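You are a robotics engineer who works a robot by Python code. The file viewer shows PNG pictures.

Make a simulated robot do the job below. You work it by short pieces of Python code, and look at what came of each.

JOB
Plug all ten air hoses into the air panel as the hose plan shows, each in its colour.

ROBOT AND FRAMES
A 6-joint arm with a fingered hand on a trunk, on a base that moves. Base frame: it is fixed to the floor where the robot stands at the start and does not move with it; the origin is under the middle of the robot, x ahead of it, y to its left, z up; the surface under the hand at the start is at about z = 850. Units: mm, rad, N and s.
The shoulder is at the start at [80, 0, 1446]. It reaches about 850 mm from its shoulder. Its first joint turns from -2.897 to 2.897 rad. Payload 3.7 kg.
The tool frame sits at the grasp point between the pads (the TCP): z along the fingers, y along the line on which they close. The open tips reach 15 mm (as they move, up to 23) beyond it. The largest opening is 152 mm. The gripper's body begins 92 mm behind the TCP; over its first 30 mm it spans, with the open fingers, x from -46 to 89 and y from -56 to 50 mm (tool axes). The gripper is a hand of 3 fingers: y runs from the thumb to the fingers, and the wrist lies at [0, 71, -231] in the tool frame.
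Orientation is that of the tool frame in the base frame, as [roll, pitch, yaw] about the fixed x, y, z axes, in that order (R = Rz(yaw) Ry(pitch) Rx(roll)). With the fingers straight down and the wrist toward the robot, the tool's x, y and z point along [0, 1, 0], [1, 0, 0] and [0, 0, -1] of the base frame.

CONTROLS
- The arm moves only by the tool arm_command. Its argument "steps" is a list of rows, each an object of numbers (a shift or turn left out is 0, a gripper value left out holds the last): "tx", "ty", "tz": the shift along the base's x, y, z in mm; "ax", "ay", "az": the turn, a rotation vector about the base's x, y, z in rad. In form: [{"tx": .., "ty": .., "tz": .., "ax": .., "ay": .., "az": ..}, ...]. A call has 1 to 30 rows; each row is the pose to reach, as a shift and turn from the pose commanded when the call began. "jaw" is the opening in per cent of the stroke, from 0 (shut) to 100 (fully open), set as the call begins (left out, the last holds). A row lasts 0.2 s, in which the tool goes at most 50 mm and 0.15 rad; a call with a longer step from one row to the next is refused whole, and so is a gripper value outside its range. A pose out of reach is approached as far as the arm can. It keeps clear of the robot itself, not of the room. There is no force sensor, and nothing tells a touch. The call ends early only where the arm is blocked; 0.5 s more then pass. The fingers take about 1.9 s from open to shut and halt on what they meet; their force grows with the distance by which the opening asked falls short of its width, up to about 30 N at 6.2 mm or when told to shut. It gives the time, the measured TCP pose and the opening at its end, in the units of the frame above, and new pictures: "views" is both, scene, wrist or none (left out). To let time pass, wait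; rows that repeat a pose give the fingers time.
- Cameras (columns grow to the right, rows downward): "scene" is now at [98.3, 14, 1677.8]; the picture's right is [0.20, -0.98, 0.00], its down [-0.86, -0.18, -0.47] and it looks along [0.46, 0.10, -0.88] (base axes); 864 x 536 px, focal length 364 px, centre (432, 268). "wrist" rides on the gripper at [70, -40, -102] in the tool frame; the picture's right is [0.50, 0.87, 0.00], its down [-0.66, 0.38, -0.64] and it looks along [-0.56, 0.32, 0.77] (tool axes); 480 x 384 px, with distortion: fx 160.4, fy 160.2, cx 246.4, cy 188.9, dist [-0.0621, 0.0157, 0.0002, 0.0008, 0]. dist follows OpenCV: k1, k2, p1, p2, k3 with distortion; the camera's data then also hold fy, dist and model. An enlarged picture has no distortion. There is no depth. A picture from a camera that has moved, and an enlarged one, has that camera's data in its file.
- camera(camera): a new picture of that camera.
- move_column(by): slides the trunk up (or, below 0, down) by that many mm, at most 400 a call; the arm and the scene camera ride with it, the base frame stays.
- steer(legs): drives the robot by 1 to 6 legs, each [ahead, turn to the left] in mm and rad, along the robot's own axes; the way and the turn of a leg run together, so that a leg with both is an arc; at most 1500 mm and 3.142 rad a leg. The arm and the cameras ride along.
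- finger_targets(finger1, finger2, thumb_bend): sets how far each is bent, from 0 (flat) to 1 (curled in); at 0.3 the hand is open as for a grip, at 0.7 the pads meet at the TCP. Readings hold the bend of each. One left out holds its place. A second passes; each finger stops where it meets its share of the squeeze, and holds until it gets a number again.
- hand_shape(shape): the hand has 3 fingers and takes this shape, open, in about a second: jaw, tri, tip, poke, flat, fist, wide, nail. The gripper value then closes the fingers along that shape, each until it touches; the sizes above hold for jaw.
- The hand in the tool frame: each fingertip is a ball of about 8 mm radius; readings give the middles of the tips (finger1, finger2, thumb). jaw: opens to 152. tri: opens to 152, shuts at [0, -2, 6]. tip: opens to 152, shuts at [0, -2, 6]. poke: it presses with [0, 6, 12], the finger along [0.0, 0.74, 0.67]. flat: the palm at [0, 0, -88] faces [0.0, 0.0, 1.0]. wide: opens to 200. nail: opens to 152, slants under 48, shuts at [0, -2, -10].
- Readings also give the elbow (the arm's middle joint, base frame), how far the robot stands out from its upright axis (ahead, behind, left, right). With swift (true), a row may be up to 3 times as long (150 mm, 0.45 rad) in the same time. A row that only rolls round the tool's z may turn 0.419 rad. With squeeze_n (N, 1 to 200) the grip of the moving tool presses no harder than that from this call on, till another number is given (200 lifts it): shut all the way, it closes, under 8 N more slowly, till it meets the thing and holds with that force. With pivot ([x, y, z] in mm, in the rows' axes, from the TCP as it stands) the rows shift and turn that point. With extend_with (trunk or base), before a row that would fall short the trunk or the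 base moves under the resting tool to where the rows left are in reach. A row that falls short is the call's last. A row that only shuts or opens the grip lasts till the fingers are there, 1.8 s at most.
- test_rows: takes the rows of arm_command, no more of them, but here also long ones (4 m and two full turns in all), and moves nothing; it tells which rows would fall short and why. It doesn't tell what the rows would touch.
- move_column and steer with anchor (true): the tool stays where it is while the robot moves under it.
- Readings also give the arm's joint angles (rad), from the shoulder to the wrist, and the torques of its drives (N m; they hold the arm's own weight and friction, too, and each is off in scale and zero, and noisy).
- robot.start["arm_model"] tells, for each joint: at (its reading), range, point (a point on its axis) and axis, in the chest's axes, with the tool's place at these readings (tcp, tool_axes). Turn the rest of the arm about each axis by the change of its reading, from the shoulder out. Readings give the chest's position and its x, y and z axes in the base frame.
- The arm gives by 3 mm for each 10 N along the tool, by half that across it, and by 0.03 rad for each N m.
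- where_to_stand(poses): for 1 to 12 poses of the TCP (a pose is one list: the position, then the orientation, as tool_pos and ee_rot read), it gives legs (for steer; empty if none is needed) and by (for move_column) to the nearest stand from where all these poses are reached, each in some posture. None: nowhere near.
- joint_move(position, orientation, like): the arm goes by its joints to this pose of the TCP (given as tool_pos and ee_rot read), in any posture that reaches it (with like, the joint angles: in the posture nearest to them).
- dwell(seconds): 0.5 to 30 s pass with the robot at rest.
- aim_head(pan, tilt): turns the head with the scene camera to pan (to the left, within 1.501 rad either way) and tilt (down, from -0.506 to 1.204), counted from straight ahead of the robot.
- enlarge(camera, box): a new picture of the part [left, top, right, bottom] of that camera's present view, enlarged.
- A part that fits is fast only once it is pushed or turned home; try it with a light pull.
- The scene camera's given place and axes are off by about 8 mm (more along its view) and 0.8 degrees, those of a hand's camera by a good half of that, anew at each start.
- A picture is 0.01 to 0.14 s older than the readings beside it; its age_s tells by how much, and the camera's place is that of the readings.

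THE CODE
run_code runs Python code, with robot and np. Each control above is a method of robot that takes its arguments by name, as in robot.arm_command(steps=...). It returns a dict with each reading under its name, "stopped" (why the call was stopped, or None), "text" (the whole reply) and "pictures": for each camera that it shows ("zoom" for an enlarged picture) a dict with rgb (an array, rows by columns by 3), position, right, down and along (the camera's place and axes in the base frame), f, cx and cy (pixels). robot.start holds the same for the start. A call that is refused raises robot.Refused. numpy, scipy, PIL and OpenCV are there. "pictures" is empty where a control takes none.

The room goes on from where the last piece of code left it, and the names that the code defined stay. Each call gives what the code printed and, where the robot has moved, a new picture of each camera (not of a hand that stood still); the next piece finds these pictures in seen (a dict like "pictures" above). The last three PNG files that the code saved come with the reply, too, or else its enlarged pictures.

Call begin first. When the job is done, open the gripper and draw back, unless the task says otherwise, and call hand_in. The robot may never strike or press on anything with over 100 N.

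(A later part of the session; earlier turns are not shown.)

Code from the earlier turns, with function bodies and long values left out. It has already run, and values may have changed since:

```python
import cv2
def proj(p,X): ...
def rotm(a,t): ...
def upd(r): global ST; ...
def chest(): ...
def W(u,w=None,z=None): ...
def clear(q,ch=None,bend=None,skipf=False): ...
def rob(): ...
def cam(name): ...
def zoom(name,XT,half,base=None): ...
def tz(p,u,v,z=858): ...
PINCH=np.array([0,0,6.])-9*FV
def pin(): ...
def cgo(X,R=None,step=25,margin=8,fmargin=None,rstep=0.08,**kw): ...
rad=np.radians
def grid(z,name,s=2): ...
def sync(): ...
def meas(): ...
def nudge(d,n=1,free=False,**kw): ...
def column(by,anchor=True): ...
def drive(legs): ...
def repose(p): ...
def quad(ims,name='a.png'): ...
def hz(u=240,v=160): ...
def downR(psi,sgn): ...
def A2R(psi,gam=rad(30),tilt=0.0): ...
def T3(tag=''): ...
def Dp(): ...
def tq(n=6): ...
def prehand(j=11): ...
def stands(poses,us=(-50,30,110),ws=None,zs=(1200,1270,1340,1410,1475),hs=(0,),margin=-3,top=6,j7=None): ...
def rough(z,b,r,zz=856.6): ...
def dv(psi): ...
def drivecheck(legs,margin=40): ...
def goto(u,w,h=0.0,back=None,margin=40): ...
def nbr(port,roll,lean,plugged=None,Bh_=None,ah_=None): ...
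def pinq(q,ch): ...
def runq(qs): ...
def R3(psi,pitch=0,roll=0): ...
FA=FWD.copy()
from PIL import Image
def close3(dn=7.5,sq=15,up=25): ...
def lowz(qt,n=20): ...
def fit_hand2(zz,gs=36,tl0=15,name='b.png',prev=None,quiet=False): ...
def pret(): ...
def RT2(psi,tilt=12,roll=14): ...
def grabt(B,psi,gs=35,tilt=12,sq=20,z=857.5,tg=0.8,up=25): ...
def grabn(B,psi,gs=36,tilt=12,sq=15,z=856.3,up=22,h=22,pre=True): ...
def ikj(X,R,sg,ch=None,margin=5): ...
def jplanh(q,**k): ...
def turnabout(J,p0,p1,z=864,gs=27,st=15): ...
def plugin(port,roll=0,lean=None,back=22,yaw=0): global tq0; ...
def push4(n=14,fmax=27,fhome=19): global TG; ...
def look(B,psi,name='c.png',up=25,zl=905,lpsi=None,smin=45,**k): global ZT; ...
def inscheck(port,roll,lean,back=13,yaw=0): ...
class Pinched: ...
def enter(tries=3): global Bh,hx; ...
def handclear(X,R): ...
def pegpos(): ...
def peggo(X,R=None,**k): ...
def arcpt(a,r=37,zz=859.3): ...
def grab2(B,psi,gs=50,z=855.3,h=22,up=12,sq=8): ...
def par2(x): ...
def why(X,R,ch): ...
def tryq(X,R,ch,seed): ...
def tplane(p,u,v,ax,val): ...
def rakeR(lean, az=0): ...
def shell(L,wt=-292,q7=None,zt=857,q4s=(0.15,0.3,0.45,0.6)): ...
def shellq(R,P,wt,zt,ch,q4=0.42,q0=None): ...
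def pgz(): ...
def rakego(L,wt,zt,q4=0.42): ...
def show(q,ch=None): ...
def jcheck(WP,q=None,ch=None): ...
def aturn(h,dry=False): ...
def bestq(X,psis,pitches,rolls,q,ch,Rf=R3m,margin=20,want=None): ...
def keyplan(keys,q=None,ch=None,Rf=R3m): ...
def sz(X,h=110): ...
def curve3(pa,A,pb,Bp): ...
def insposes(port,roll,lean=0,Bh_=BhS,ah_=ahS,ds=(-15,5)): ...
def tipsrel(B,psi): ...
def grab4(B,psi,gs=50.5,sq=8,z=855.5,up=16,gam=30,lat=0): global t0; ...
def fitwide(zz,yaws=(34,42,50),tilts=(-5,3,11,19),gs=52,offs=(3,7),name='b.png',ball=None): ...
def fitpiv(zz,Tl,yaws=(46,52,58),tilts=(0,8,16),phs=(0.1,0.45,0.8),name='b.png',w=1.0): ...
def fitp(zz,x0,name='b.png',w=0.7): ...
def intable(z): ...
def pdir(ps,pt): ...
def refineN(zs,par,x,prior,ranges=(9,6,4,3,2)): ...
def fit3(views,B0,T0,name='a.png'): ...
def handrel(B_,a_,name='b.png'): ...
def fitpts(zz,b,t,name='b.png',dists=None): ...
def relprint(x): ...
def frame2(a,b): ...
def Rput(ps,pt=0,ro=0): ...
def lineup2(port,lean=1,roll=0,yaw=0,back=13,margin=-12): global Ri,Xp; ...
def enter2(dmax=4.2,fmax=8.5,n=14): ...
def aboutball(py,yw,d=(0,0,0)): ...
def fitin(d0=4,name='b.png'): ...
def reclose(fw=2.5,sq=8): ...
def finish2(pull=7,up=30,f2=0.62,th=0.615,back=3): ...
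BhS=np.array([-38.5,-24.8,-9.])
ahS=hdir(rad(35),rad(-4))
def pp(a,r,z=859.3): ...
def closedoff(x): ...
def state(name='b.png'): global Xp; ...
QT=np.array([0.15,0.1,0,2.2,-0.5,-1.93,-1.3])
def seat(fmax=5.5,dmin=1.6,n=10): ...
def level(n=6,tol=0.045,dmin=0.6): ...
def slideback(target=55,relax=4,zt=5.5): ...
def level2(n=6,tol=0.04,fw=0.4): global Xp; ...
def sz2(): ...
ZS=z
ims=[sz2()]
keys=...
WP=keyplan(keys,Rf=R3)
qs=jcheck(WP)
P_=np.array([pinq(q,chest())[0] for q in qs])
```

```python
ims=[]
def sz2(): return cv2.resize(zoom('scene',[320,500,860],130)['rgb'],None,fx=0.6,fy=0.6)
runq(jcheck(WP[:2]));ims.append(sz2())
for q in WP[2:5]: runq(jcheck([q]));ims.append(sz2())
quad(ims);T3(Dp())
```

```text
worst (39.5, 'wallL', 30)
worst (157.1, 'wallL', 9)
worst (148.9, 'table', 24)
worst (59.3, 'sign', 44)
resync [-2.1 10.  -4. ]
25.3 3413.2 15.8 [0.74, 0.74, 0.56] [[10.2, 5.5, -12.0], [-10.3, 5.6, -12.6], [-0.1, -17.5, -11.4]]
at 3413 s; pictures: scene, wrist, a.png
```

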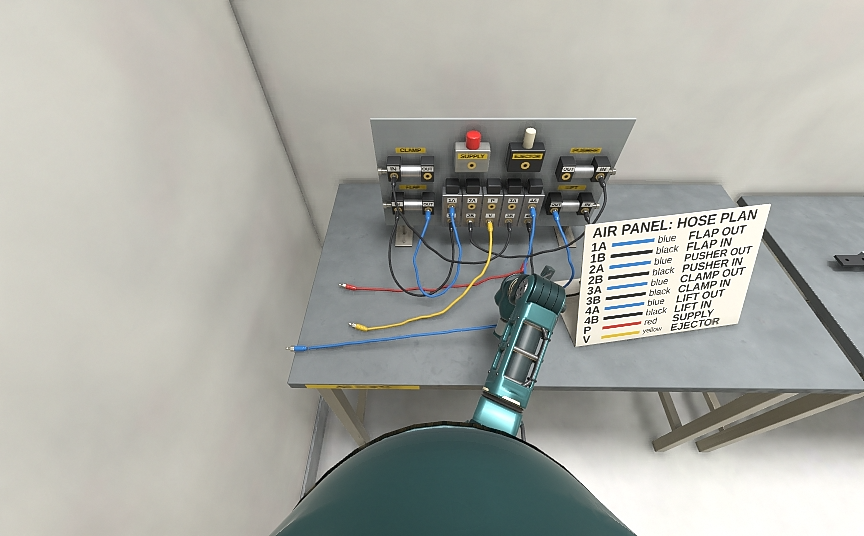

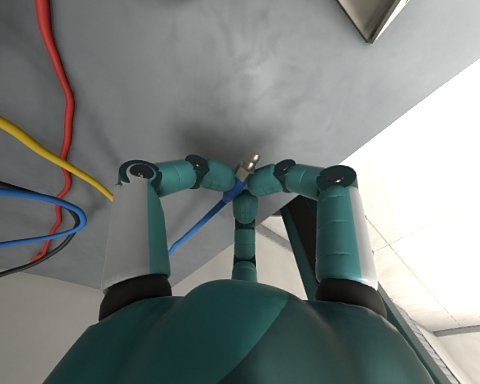

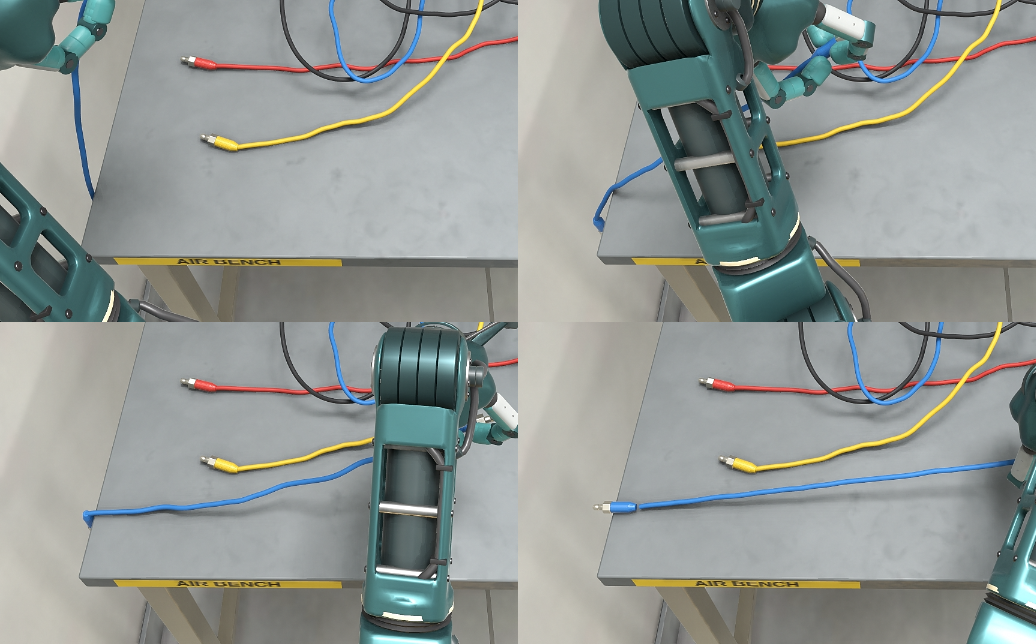

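```python
print(meas().round(1),pin()[0].round(1))
z1=zoom('scene',[290,670,857],30)
nudge([-3,22,5],4);upd(robot.dwell(seconds=1));print(meas().round(1),pin()[0].round(1));T3(Dp())
z2=zoom('scene',[290,670,857],30);quad([z1['rgb'],z2['rgb']]);Image.fromarray(hz(245,180)['rgb']).save('b.png')
```

```text
[316.  184.7 930.9] [316.  184.7 930.9]
[314.6 198.3 941.5] [313.  206.7 935.9]
11.8 3415.5 0.2 [0.76, 0.75, 0.89] [[5.1, 2.9, -9.9], [-5.6, 4.0, -10.4], [-0.6, -6.7, -10.7]]
at 3416 s; pictures: scene, wrist, a.png, b.png
```

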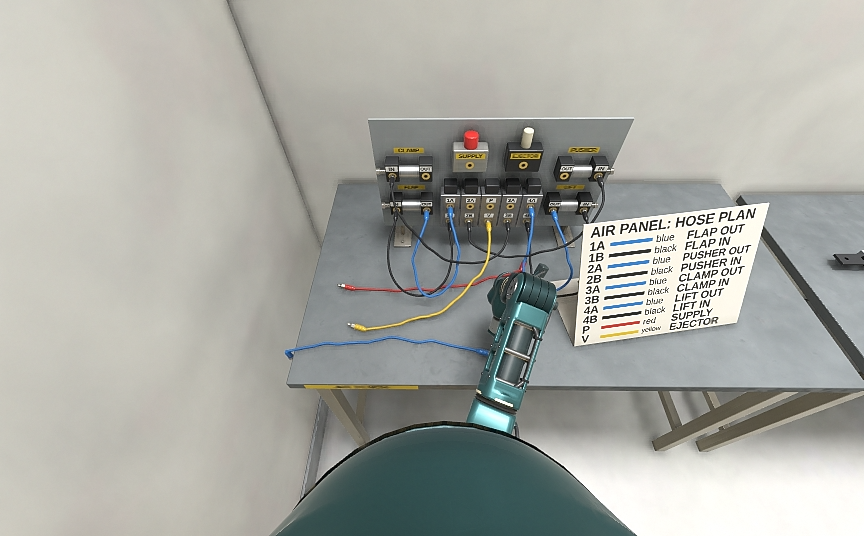

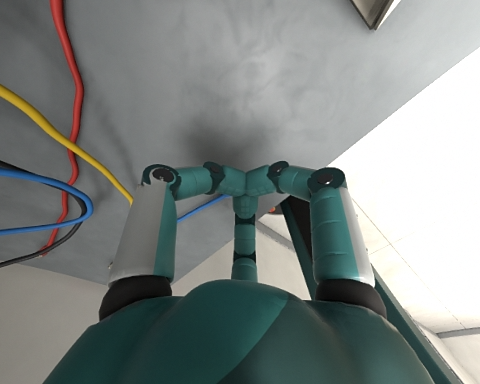

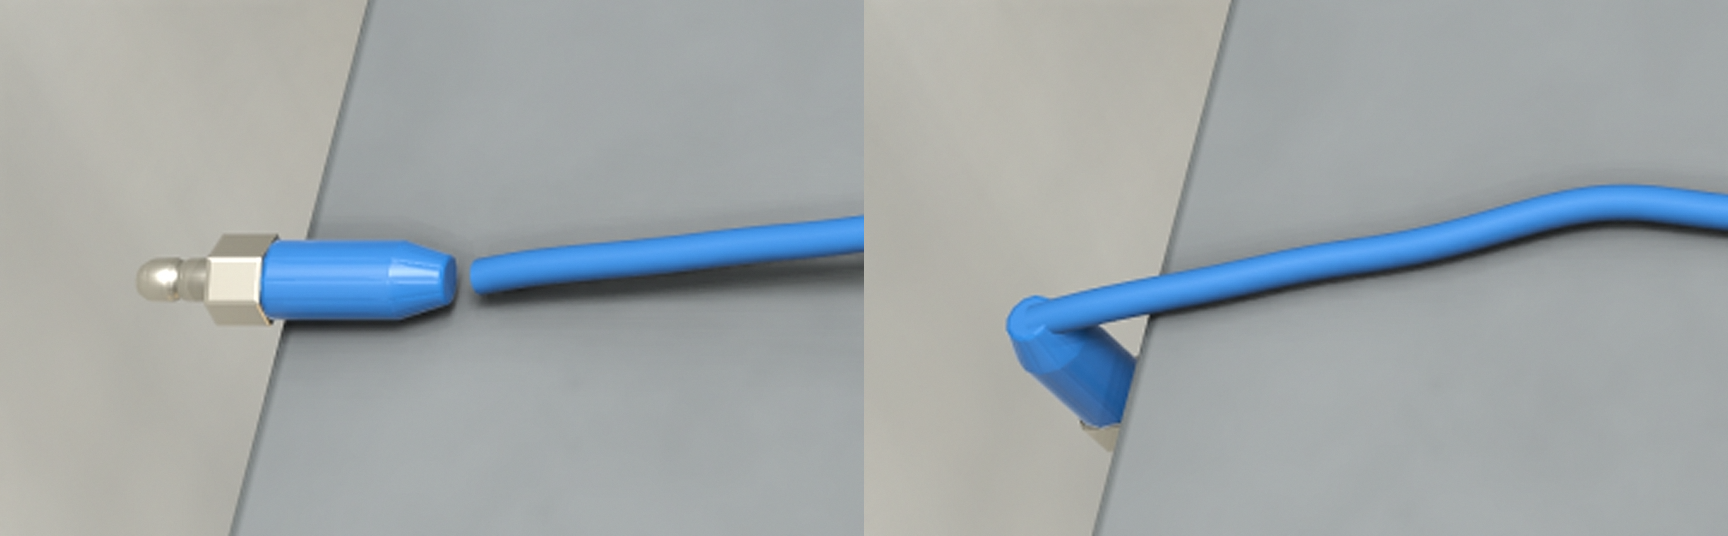

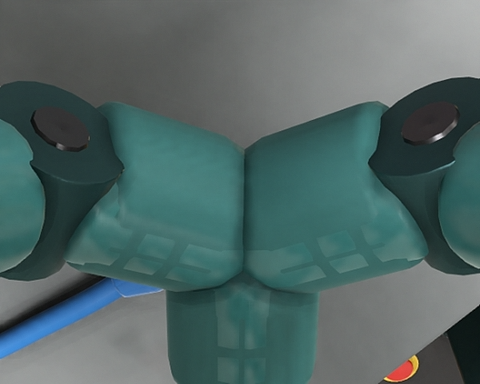

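```python
sync();upd(robot.arm_command(steps=[{}]*3,jaw=18,squeeze_n=200));cgo(pin()[0]+[0,0,40])
z=zoom('scene',[290,640,857],45);ZS=z;grid(z,'a.png',1)
zw=repose(zoom('wrist',[290,205,857],70));grid(zw,'b.png',1.5)
```

```text
at 3422 s; pictures: scene, wrist, a.png, b.png
```

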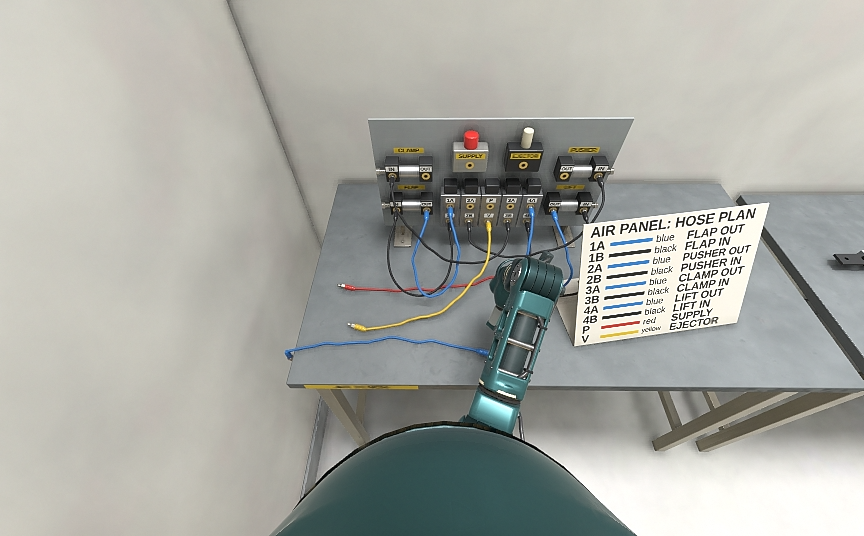

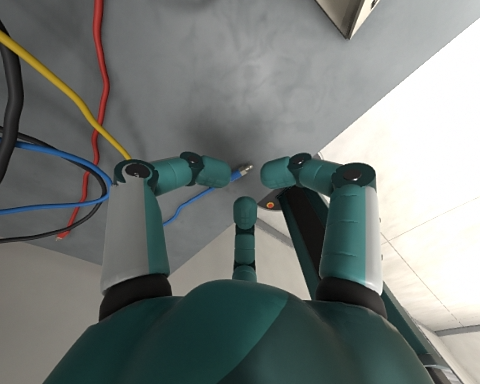

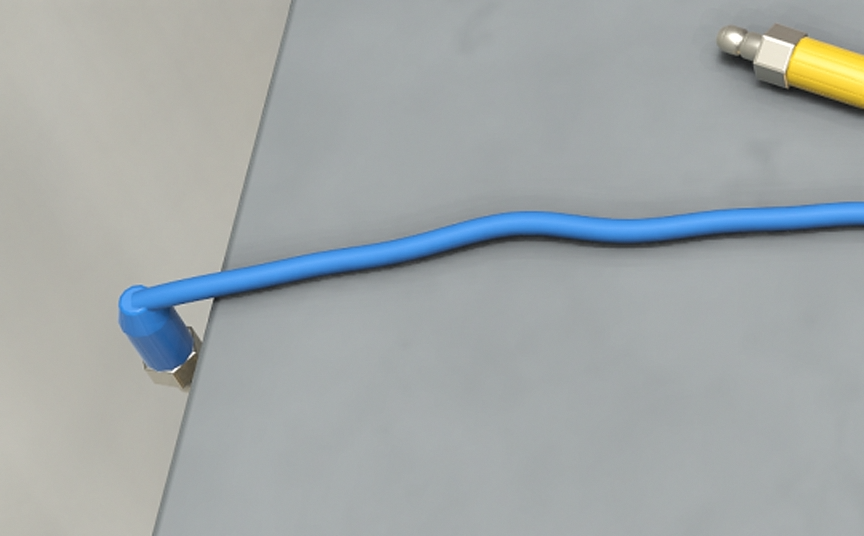

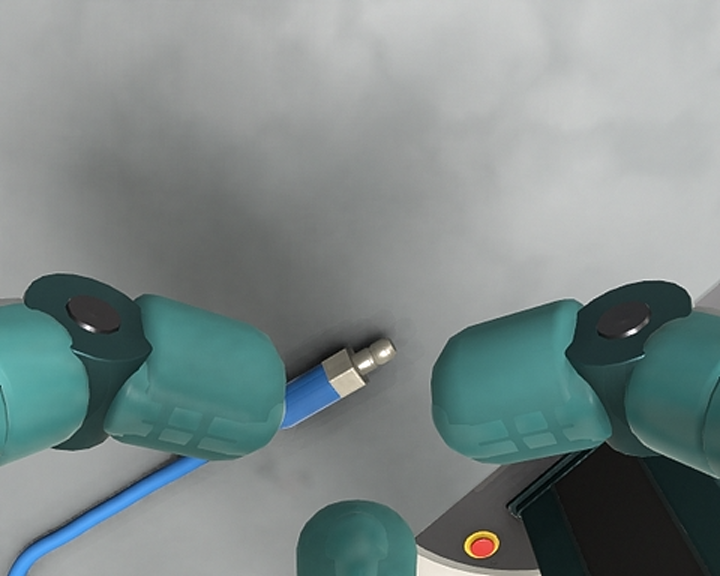

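```python
pts=[tz(ZS,*uv,853).round(1) for uv in ((135,298),(220,285),(300,268),(400,250),(520,222))];print(pts)
G=tz(ZS,345,259,853);ps=np.arctan2(*(pts[1]-pts[3])[1::-1]);print(G,np.degrees(ps))
Rg=downR(ps,1);Gp=G+Rg@(PINCH-np.array([0,-2.5,-10]))
b=ikj(Gp+[0,0,70],Rg,1);print(b,b and clear(b[1]))
jplanh(b[1]);sync();cgo(Gp+[0,0,42],Rg);z=repose(zoom('wrist',G,55));ZT=z;grid(z,'a.png',1.5);print(np.round(proj(z,W(G)))*1.5)
```

```text
[array([283.5, 714.1, 853. ]), array([287.1, 693.6, 853. ]), array([291.8, 674.6, 853. ]), array([296.8, 650.4, 853. ]), array([304.7, 621.6, 853. ])]
[294.315 663.796 853.   ] 102.65513332895797
None None
Traceback (most recent call last):
  File "code577", line 5, in <module>
    jplanh(b[1]);sync();cgo(Gp+[0,0,42],Rg);z=repose(zoom('wrist',G,55));ZT=z;grid(z,'a.png',1.5);print(np.round(proj(z,W(G)))*1.5)
           ~^^^
TypeError: 'NoneType' object is not subscriptable
at 3422 s; pictures: none, as the robot has not moved
```

```python
b=ikj(Gp+[0,0,70],Rg,-1);print(b,b and clear(b[1]))
HB=[([400,-60,850],[619,490,1030]),([230,100,850],[400,680,890])]
jplanh(b[1]);sync();cgo(Gp+[0,0,42],Rg);z=repose(zoom('wrist',G,55));ZT=z;grid(z,'a.png',1.5);print(np.round(proj(z,W(G)))*1.5)
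```

```text
None None
Traceback (most recent call last):
  File "code578", line 3, in <module>
    jplanh(b[1]);sync();cgo(Gp+[0,0,42],Rg);z=repose(zoom('wrist',G,55));ZT=z;grid(z,'a.png',1.5);print(np.round(proj(z,W(G)))*1.5)
           ~^^^
TypeError: 'NoneType' object is not subscriptable
at 3422 s; pictures: none, as the robot has not moved
```

```python
for sgn in (1,-1):
    Rg=downR(ps,sgn);Gp=G+Rg@(PINCH-np.array([0,-2.5,-10]));print(sgn)
    stands([(Gp,Rg),(Gp+[0,0,80],Rg),(Gp+[0,-110,60],Rg)],us=(-194,-140,-90),ws=(343,),zs=(1340,1410,1470),top=4)
```

```text
1
-1
(0.32, -90, 343, 0, 1410, array([-0.92,  0.26,  0.  ,  1.39, -0.48, -1.12, -2.35]))
(np.float64(0.31), -90, 343, 0, 1470, array([-0.92,  0.29,  0.  ,  1.1 , -0.55, -0.91, -2.21]))
(0.3, -140, 343, 0, 1470, array([-0.82,  0.42,  0.  ,  0.9 , -0.54, -0.79, -2.26]))
(0.24, -140, 343, 0, 1410, array([-0.82,  0.36,  0.  ,  1.23, -0.44, -1.03, -2.42]))
at 3422 s; pictures: none, as the robot has not moved
```

```python
jplanh(np.array([0.1,0.25,0,2.2,0.2,-1.85,1.0]));jplanh(np.array([-0.3,0.2,0,2.2,-0.3,-1.8,-1.5]));drivecheck([[100,0]]);drive([[100,0]]);print(rob().round(2))
Rg=downR(ps,-1);Gp=G+Rg@(PINCH-np.array([0,-2.5,-10]))
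b=ikj(Gp+[0,0,70],Rg,-1);print(b,b and clear(b[1]))
jplanh(b[1]);sync();cgo(Gp+[0,-15,42],Rg);z=repose(zoom('wrist',G,55));ZT=z;grid(z,'a.png',1.5);print(np.round(proj(z,W(G)))*1.5)
```

```text
[-94.46 346.94   0.03]
(0.51, array([-0.879,  0.259,  0.   ,  1.661, -0.431, -1.362, -2.488])) (64.6, 'table', 18)
[363. 291.]
at 3443 s; pictures: scene, wrist, a.png
```

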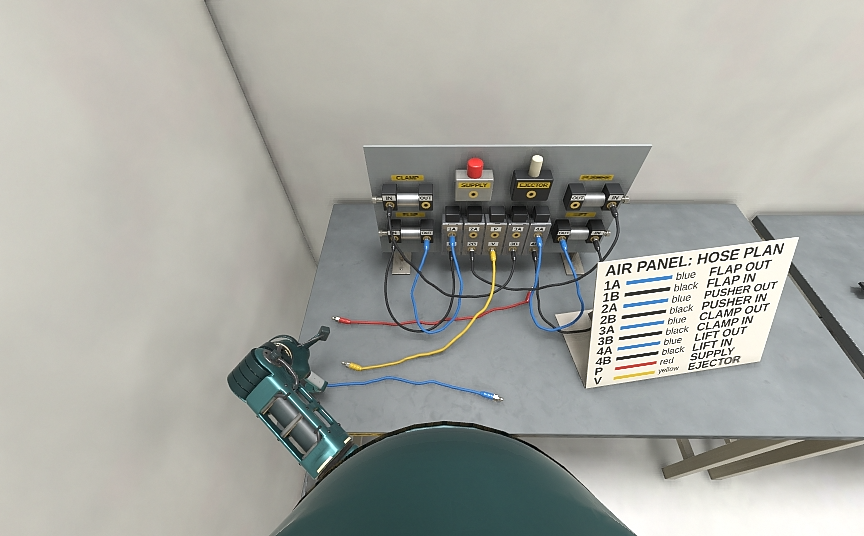

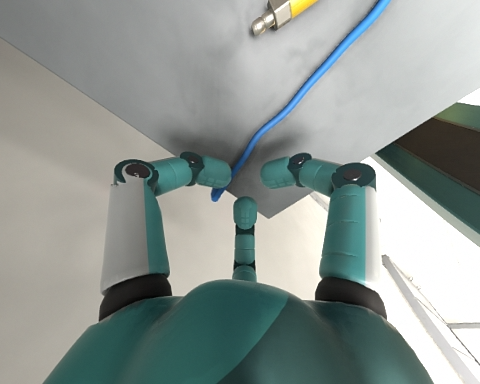

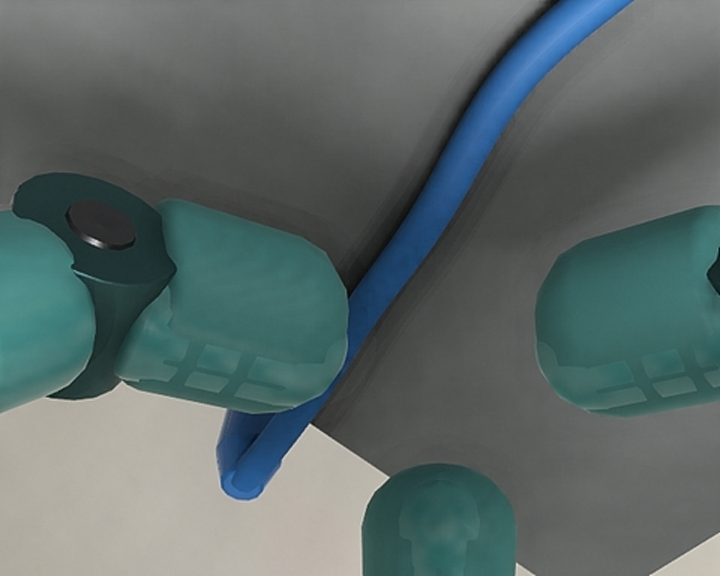

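```python
pts=np.array([tz(ZT,uv[0]/1.5,uv[1]/1.5,853.2) for uv in ((245,478),(297,412),(370,300),(420,232),(470,140))]);print(pts.round(1),'edge',tz(ZT,313/1.5,423/1.5,850).round(1))
G=pts[2].copy();ps=np.arctan2(*(pts[1]-pts[3])[1::-1]);print(np.degrees(ps))
Rg=downR(ps,-1);G[2]=857.2;Gp=G+Rg@(PINCH-np.array([0,-2.0,-10]))
upd(robot.arm_command(steps=[{}]*3,jaw=13));cgo(Gp+[0,0,25],Rg);cgo(Gp+[0,0,7.5],Rg,step=7,fmargin=-8);t0=tq(1);close3(sq=8,up=25)
```

```text
[[283.8 709.6 853.2]
 [286.7 690.6 853.2]
 [292.5 664.2 853.2]
 [295.  649.7 853.2]
 [299.9 633.9 853.2]] edge [281.6 693.  850. ]
101.60479211755506
z 858.0 F [ 2.  0. -4.]
18.6 3448.0 3.8 [0.73, 0.74, 0.61] [[11.3, 6.2, -9.4], [-9.3, 5.5, -9.0], [-0.8, -11.0, -8.3]]
17.9 3449.0 2.9 [0.73, 0.74, 0.62] [[11.3, 6.2, -9.4], [-9.3, 5.5, -9.0], [-0.2, -9.9, -9.7]]
at 3449 s; pictures: scene, wrist, a.png
```

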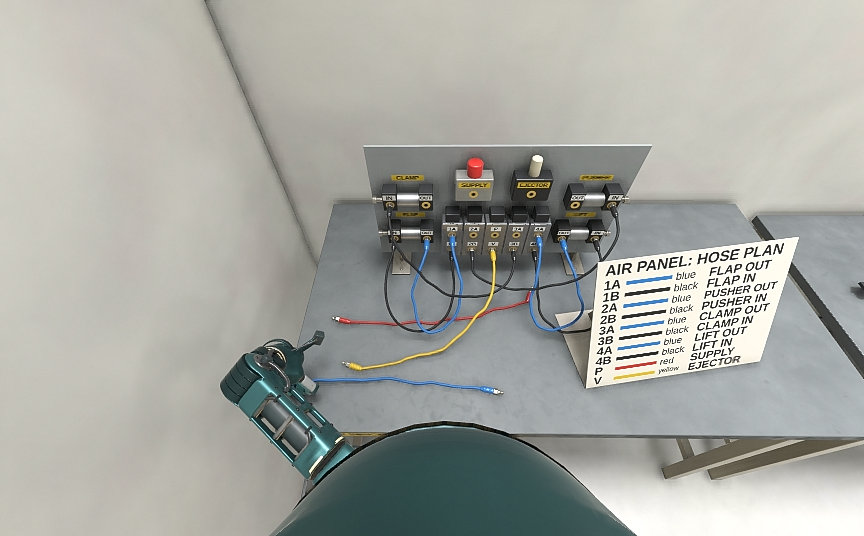

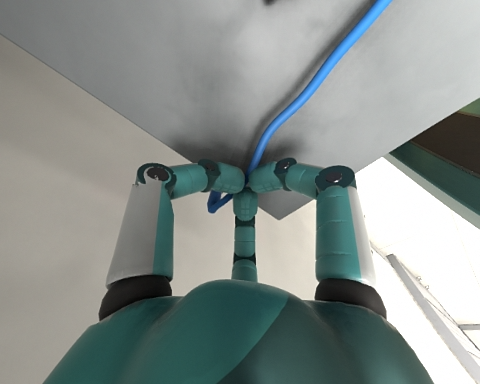

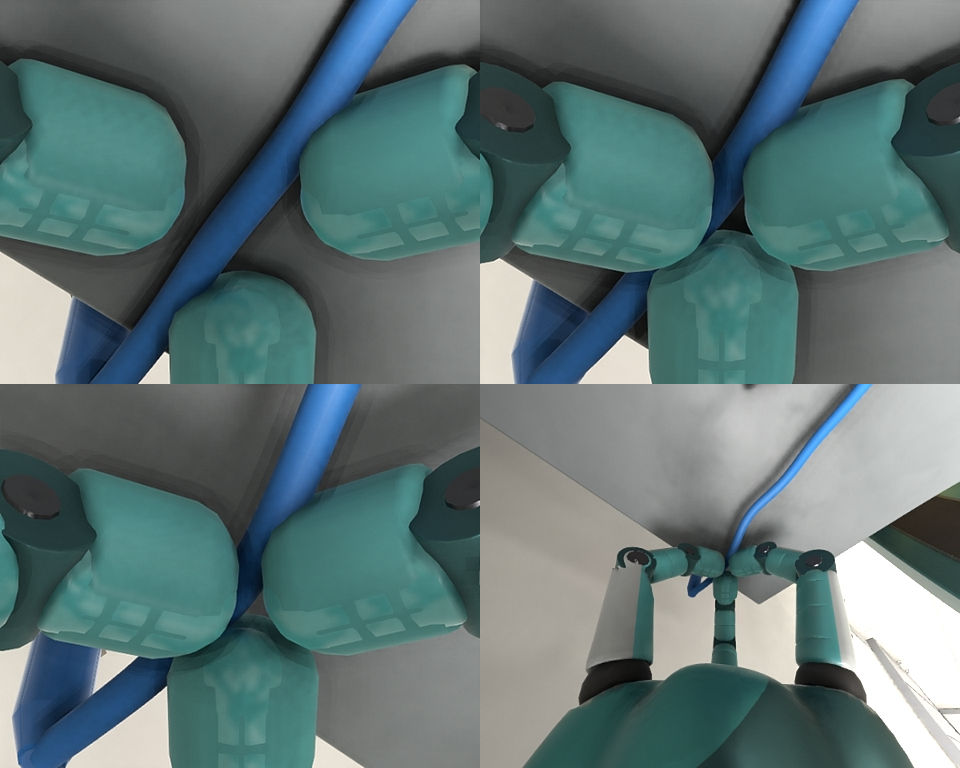

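```python
nudge([0,0,52],5);upd(robot.dwell(seconds=1));ims=[cam('wrist')['rgb']];T3(Dp())
nudge([-5,-55,0],6);upd(robot.dwell(seconds=1));ims.append(cam('wrist')['rgb']);quad(ims);print(pin()[0].round())
z=zoom('scene',[290,400,860],160);grid(z,'b.png',1)
```

```text
17.9 3453.4 3.0 [0.73, 0.74, 0.62] [[11.3, 6.2, -9.4], [-9.3, 5.5, -9.0], [-0.2, -9.9, -9.7]]
[288. 615. 934.]
at 3456 s; pictures: scene, wrist, a.png, b.png
```

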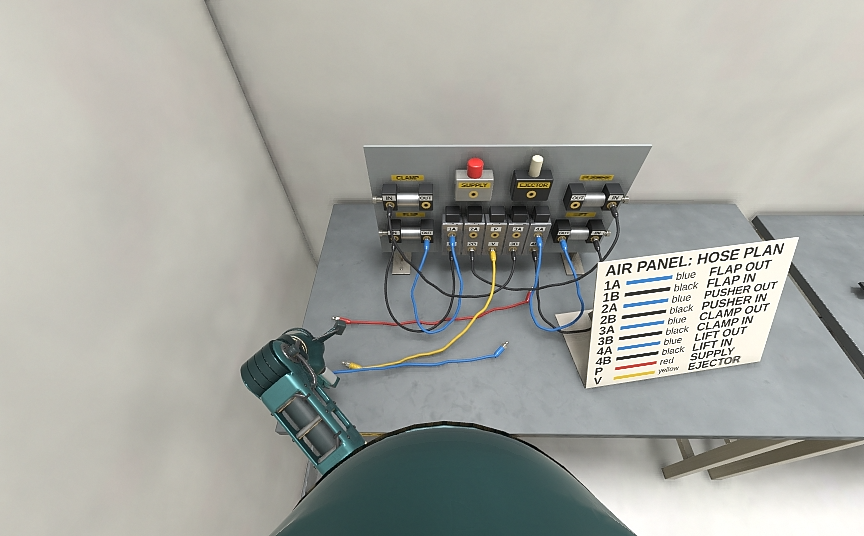

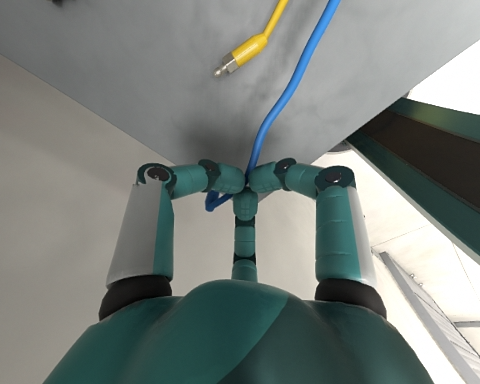

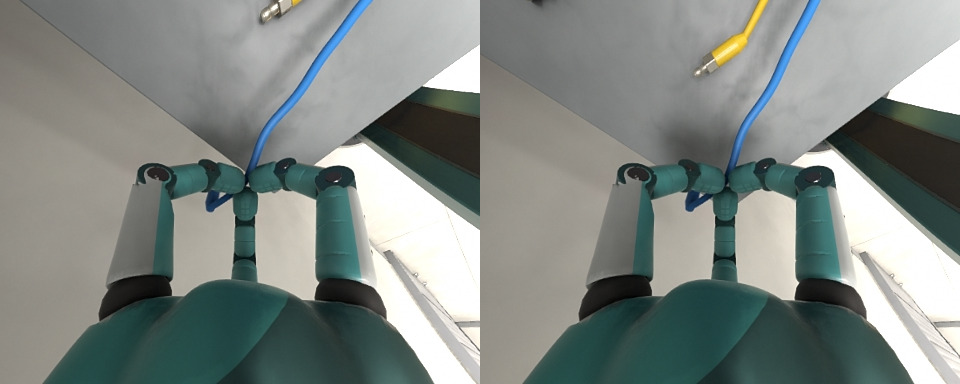

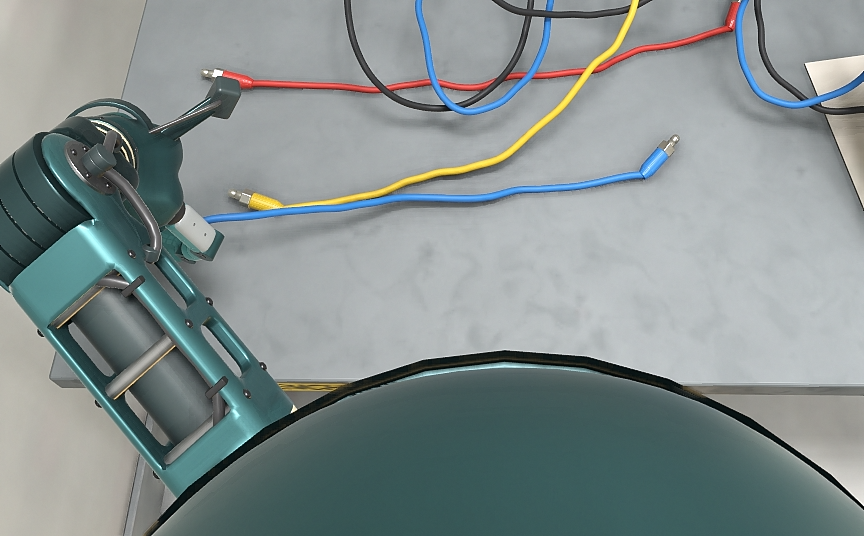

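```python
X,R=pin();R1=rotm(np.array([0,0,1.]),rad(-10))@R
cgo(X+[-8,12,-8],R1,step=8,rstep=0.03);ims=[]
for d in ([0,-8,-16],[0,-14,-12],[0,-16,-14],[0,-12,-14],[0,-5,-10]):
    nudge(d,3);ims.append(robot.enlarge(camera='wrist',box=[160,130,310,250])['pictures']['zoom']['rgb'])
print(pin()[0].round());quad(ims[1:]);z=zoom('scene',[290,400,860],160);grid(z,'b.png',1)
```

```text
[280. 572. 860.]
at 3464 s; pictures: scene, wrist, a.png, b.png
```

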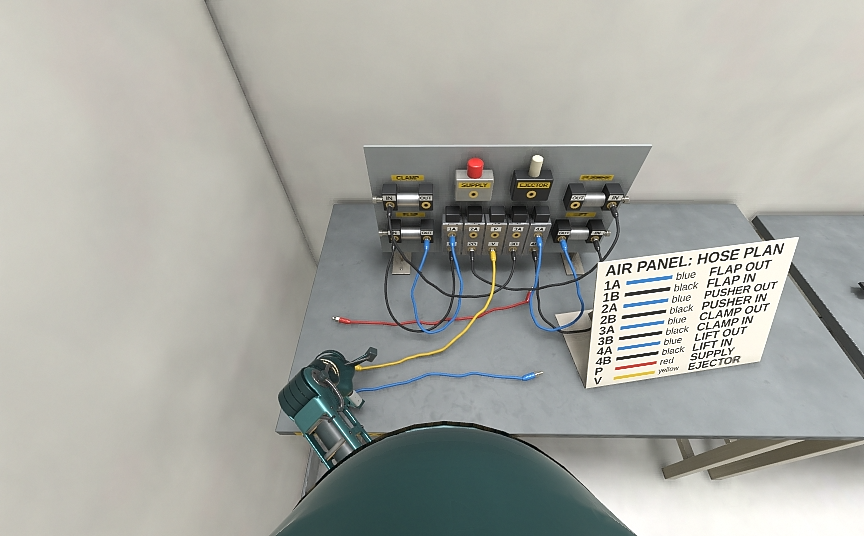

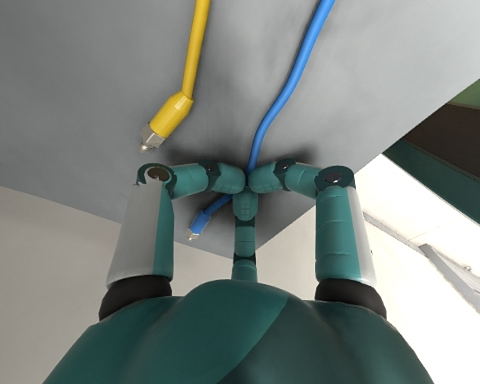

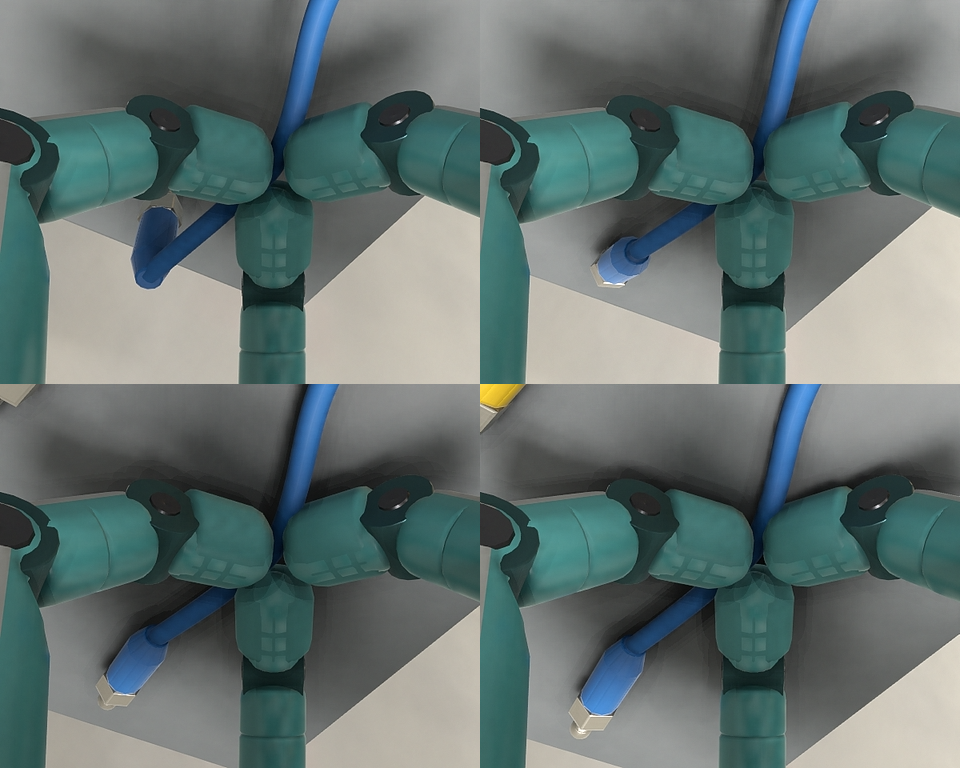

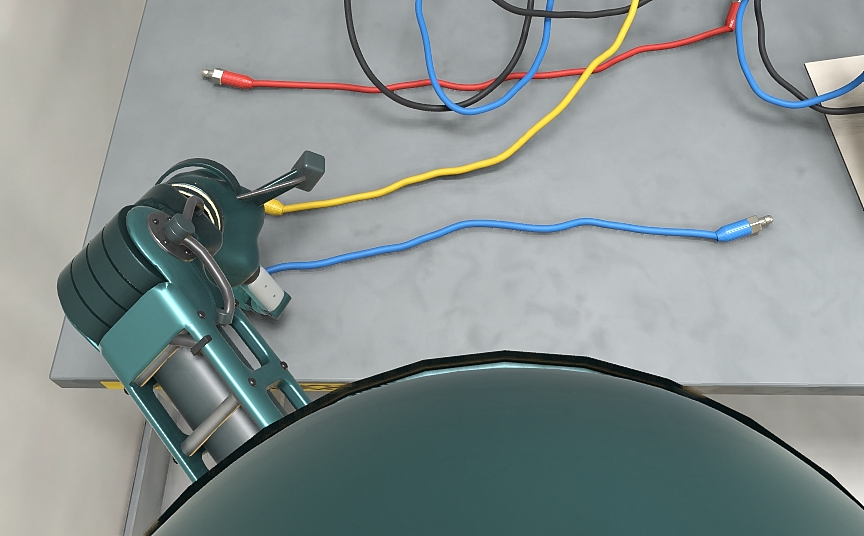

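```python
nudge([0,0,-2]);upd(robot.arm_command(steps=[{}]*4,jaw=14,squeeze_n=200));nudge([0,0,50],4);FWD=FA
z=zoom('scene',[325,150,857],45);ZS=z;grid(z,'a.png',1)
for r in (0,10,15,20,25): print(r,nbr('2A',r,6,Bh_=BhS,ah_=ahS))
```

```text
0 (-2.2, '1A', 13)
10 (3.8, '1A', 13)
15 (6.0, '1A', 14)
20 (8.0, '1A', 14)
25 (10.4, '1A', 14)
at 3468 s; pictures: scene, wrist, a.png
```

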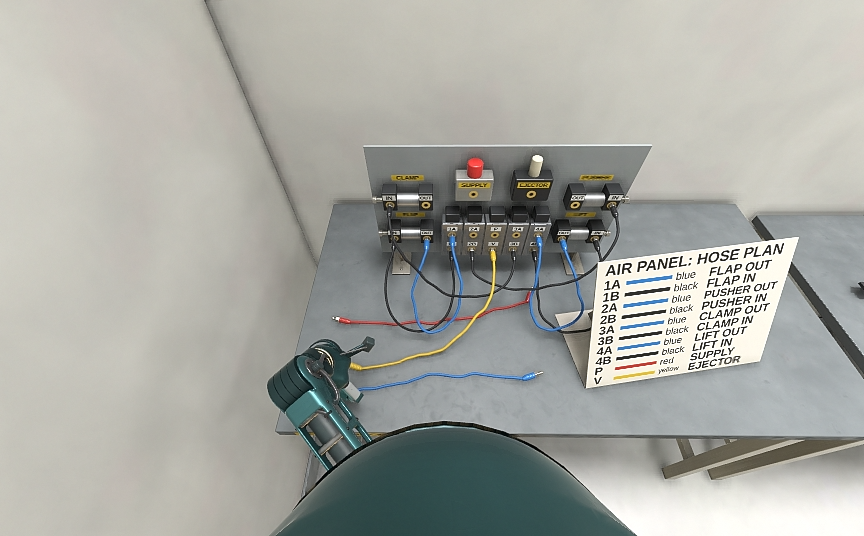

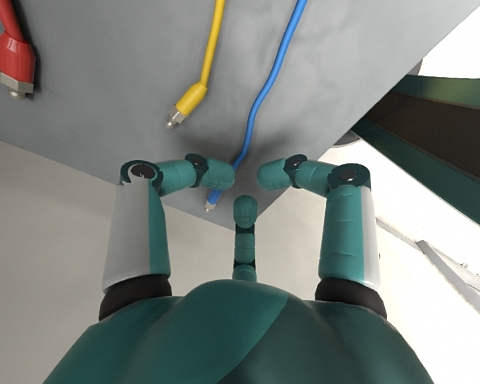

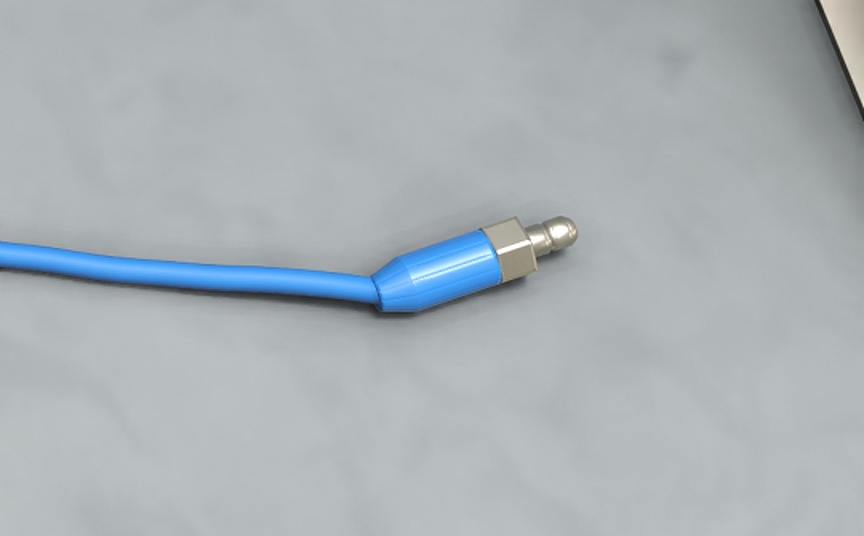

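```python
B,psi=rough(ZS,(563,232),(378,292));print(np.degrees(np.arctan2(*(tz(ZS,378,292,853)-tz(ZS,250,280,853))[1::-1])))
Rg=A2R(psi,rad(30),0);G=B-39.5*dv(psi);Rg2=A2R(psi-rad(28),rad(30),0)
with Pinched():
  for roll in (12,18):
    o=stands([(G,Rg),(G+[0,0,60],Rg),(G,Rg2)]+insposes('2A',roll,lean=6,ds=(-15,12)),us=(-90,-50,-10),ws=(300,347,400),zs=(1410,1440,1470),j7=-1,margin=-12,top=5);print()
```

```text
rough [334.1 117.7 856.6] -72.0 48.0
-95.20728783622219
(0.24, -90, 400, 0, 1470, array([ 0.46,  0.43,  0.  ,  0.89, -0.67, -1.55, -1.2 ]))
(0.22, -50, 400, 0, 1470, array([ 0.5 ,  0.29,  0.  ,  1.12, -0.68, -1.59, -1.29]))
(0.15, -90, 400, 0, 1440, array([ 0.46,  0.39,  0.  ,  1.08, -0.67, -1.67, -1.29]))
(0.14, -90, 347, 0, 1470, array([ 0.34,  0.35,  0.  ,  1.03, -0.64, -1.67, -1.14]))
(0.11, -50, 347, 0, 1470, array([ 0.37,  0.21,  0.  ,  1.23, -0.65, -1.7 , -1.22]))

(0.22, -50, 400, 0, 1470, array([ 0.5 ,  0.29,  0.  ,  1.12, -0.68, -1.59, -1.29]))
(np.float64(0.16), -90, 400, 0, 1470, array([ 0.46,  0.43,  0.  ,  0.89, -0.67, -1.55, -1.2 ]))
(0.15, -90, 400, 0, 1440, array([ 0.46,  0.39,  0.  ,  1.08, -0.67, -1.67, -1.29]))
(0.14, -90, 347, 0, 1470, array([ 0.34,  0.35,  0.  ,  1.03, -0.64, -1.67, -1.14]))
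(0.11, -50, 347, 0, 1470, array([ 0.37,  0.21,  0.  ,  1.23, -0.65, -1.7 , -1.22]))
at 3468 s; pictures: none, as the robot has not moved
```

```python
HB=[([400,-60,850],[619,490,1030]),([230,100,850],[400,680,880])]
jplanh(QT);column(1470-chest()[0][2],anchor=False);goto(-50,398,0);prehand(14)
Rg=A2R(psi,rad(30),0);G=B-39.5*dv(psi)+[0,0,75]
b=ikj(G,Rg,-1);print(b);jplanh(b[1]);sync()
B,psi=look(B,psi,up=15)
```

```text
rob [-50.04 397.4   -0.  ]
31.6 3486.1 27.7 [1.0, 0.71, 0.56] [[-18.7, -10.6, -48.0], [-14.9, 8.7, -10.4], [-0.5, -19.4, -10.0]]
(0.16, array([ 0.492,  0.257,  0.   ,  1.472, -0.706, -1.846, -1.488]))
table fit [333.2 117.7 856.7] psi -71.9 pitch 0.8 score 68
at 3493 s; pictures: scene, wrist, c.png
```

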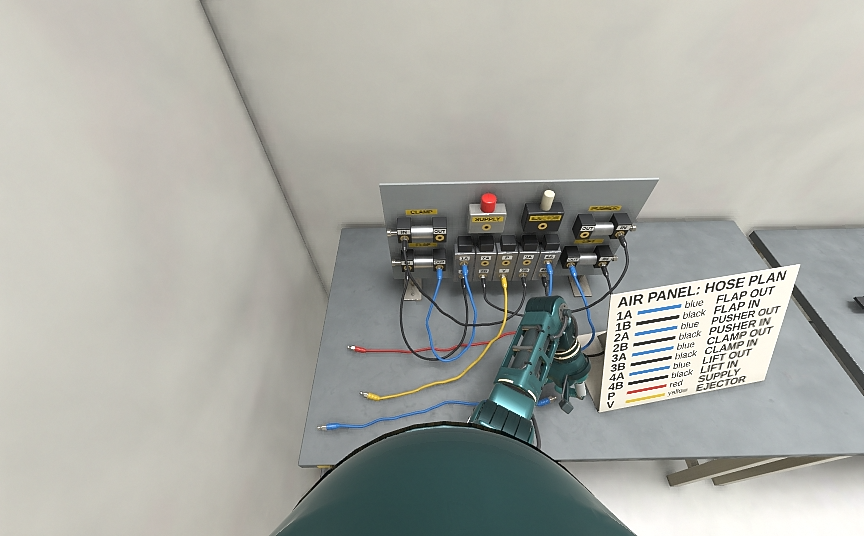

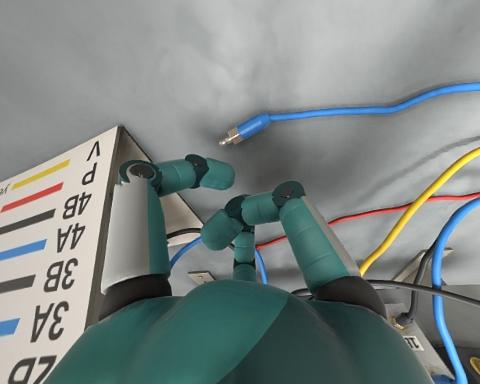

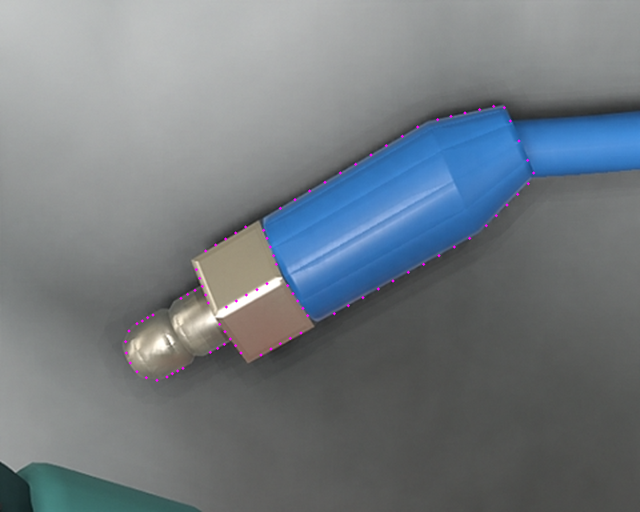

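```python
s=grabn(B,psi,gs=39.5,tilt=0,sq=15,z=856.6,up=8,h=25,pre=False);print(s)
ims=[hz(250,185)['rgb']];X,R=pin()
for a in (-14,-27):
    cgo(X+[-3,-6,-2],rotm(np.array([0,0,1.]),rad(a))@R,step=5,rstep=0.05,fmargin=-8);upd(robot.dwell(seconds=0.5));ims.append(hz(250,185)['rgb'])
ims.append(cam('wrist')['rgb']);quad(ims,'c.png')
```

```text
dz [ 0.7  0.2 -0.3]
24.9 3496.9 5.1 [0.84, 0.72, 0.59] [[-7.2, -3.9, -20.2], [-13.4, 7.3, -10.6], [-0.6, -14.0, -9.7]]
24.0 3498.1 2.6 [0.87, 0.72, 0.6] [[-13.1, -6.9, -22.4], [-13.0, 8.0, -11.2], [0.3, -12.0, -10.7]]
24.5 3502.8 25.6 [1.0, 0.72, 0.94] [[-18.3, -11.3, -47.0], [-14.1, 7.8, -9.5], [0.3, -12.0, -10.7]]
hand fit [-38.3 -24.4  -7.7] yaw 33.9 tilt -1.3 gs 38.4 off [ 0.5 -0.9  3.3] score 55
54.89134734489079
at 3507 s; pictures: scene, wrist, a.png, b.png, c.png
```

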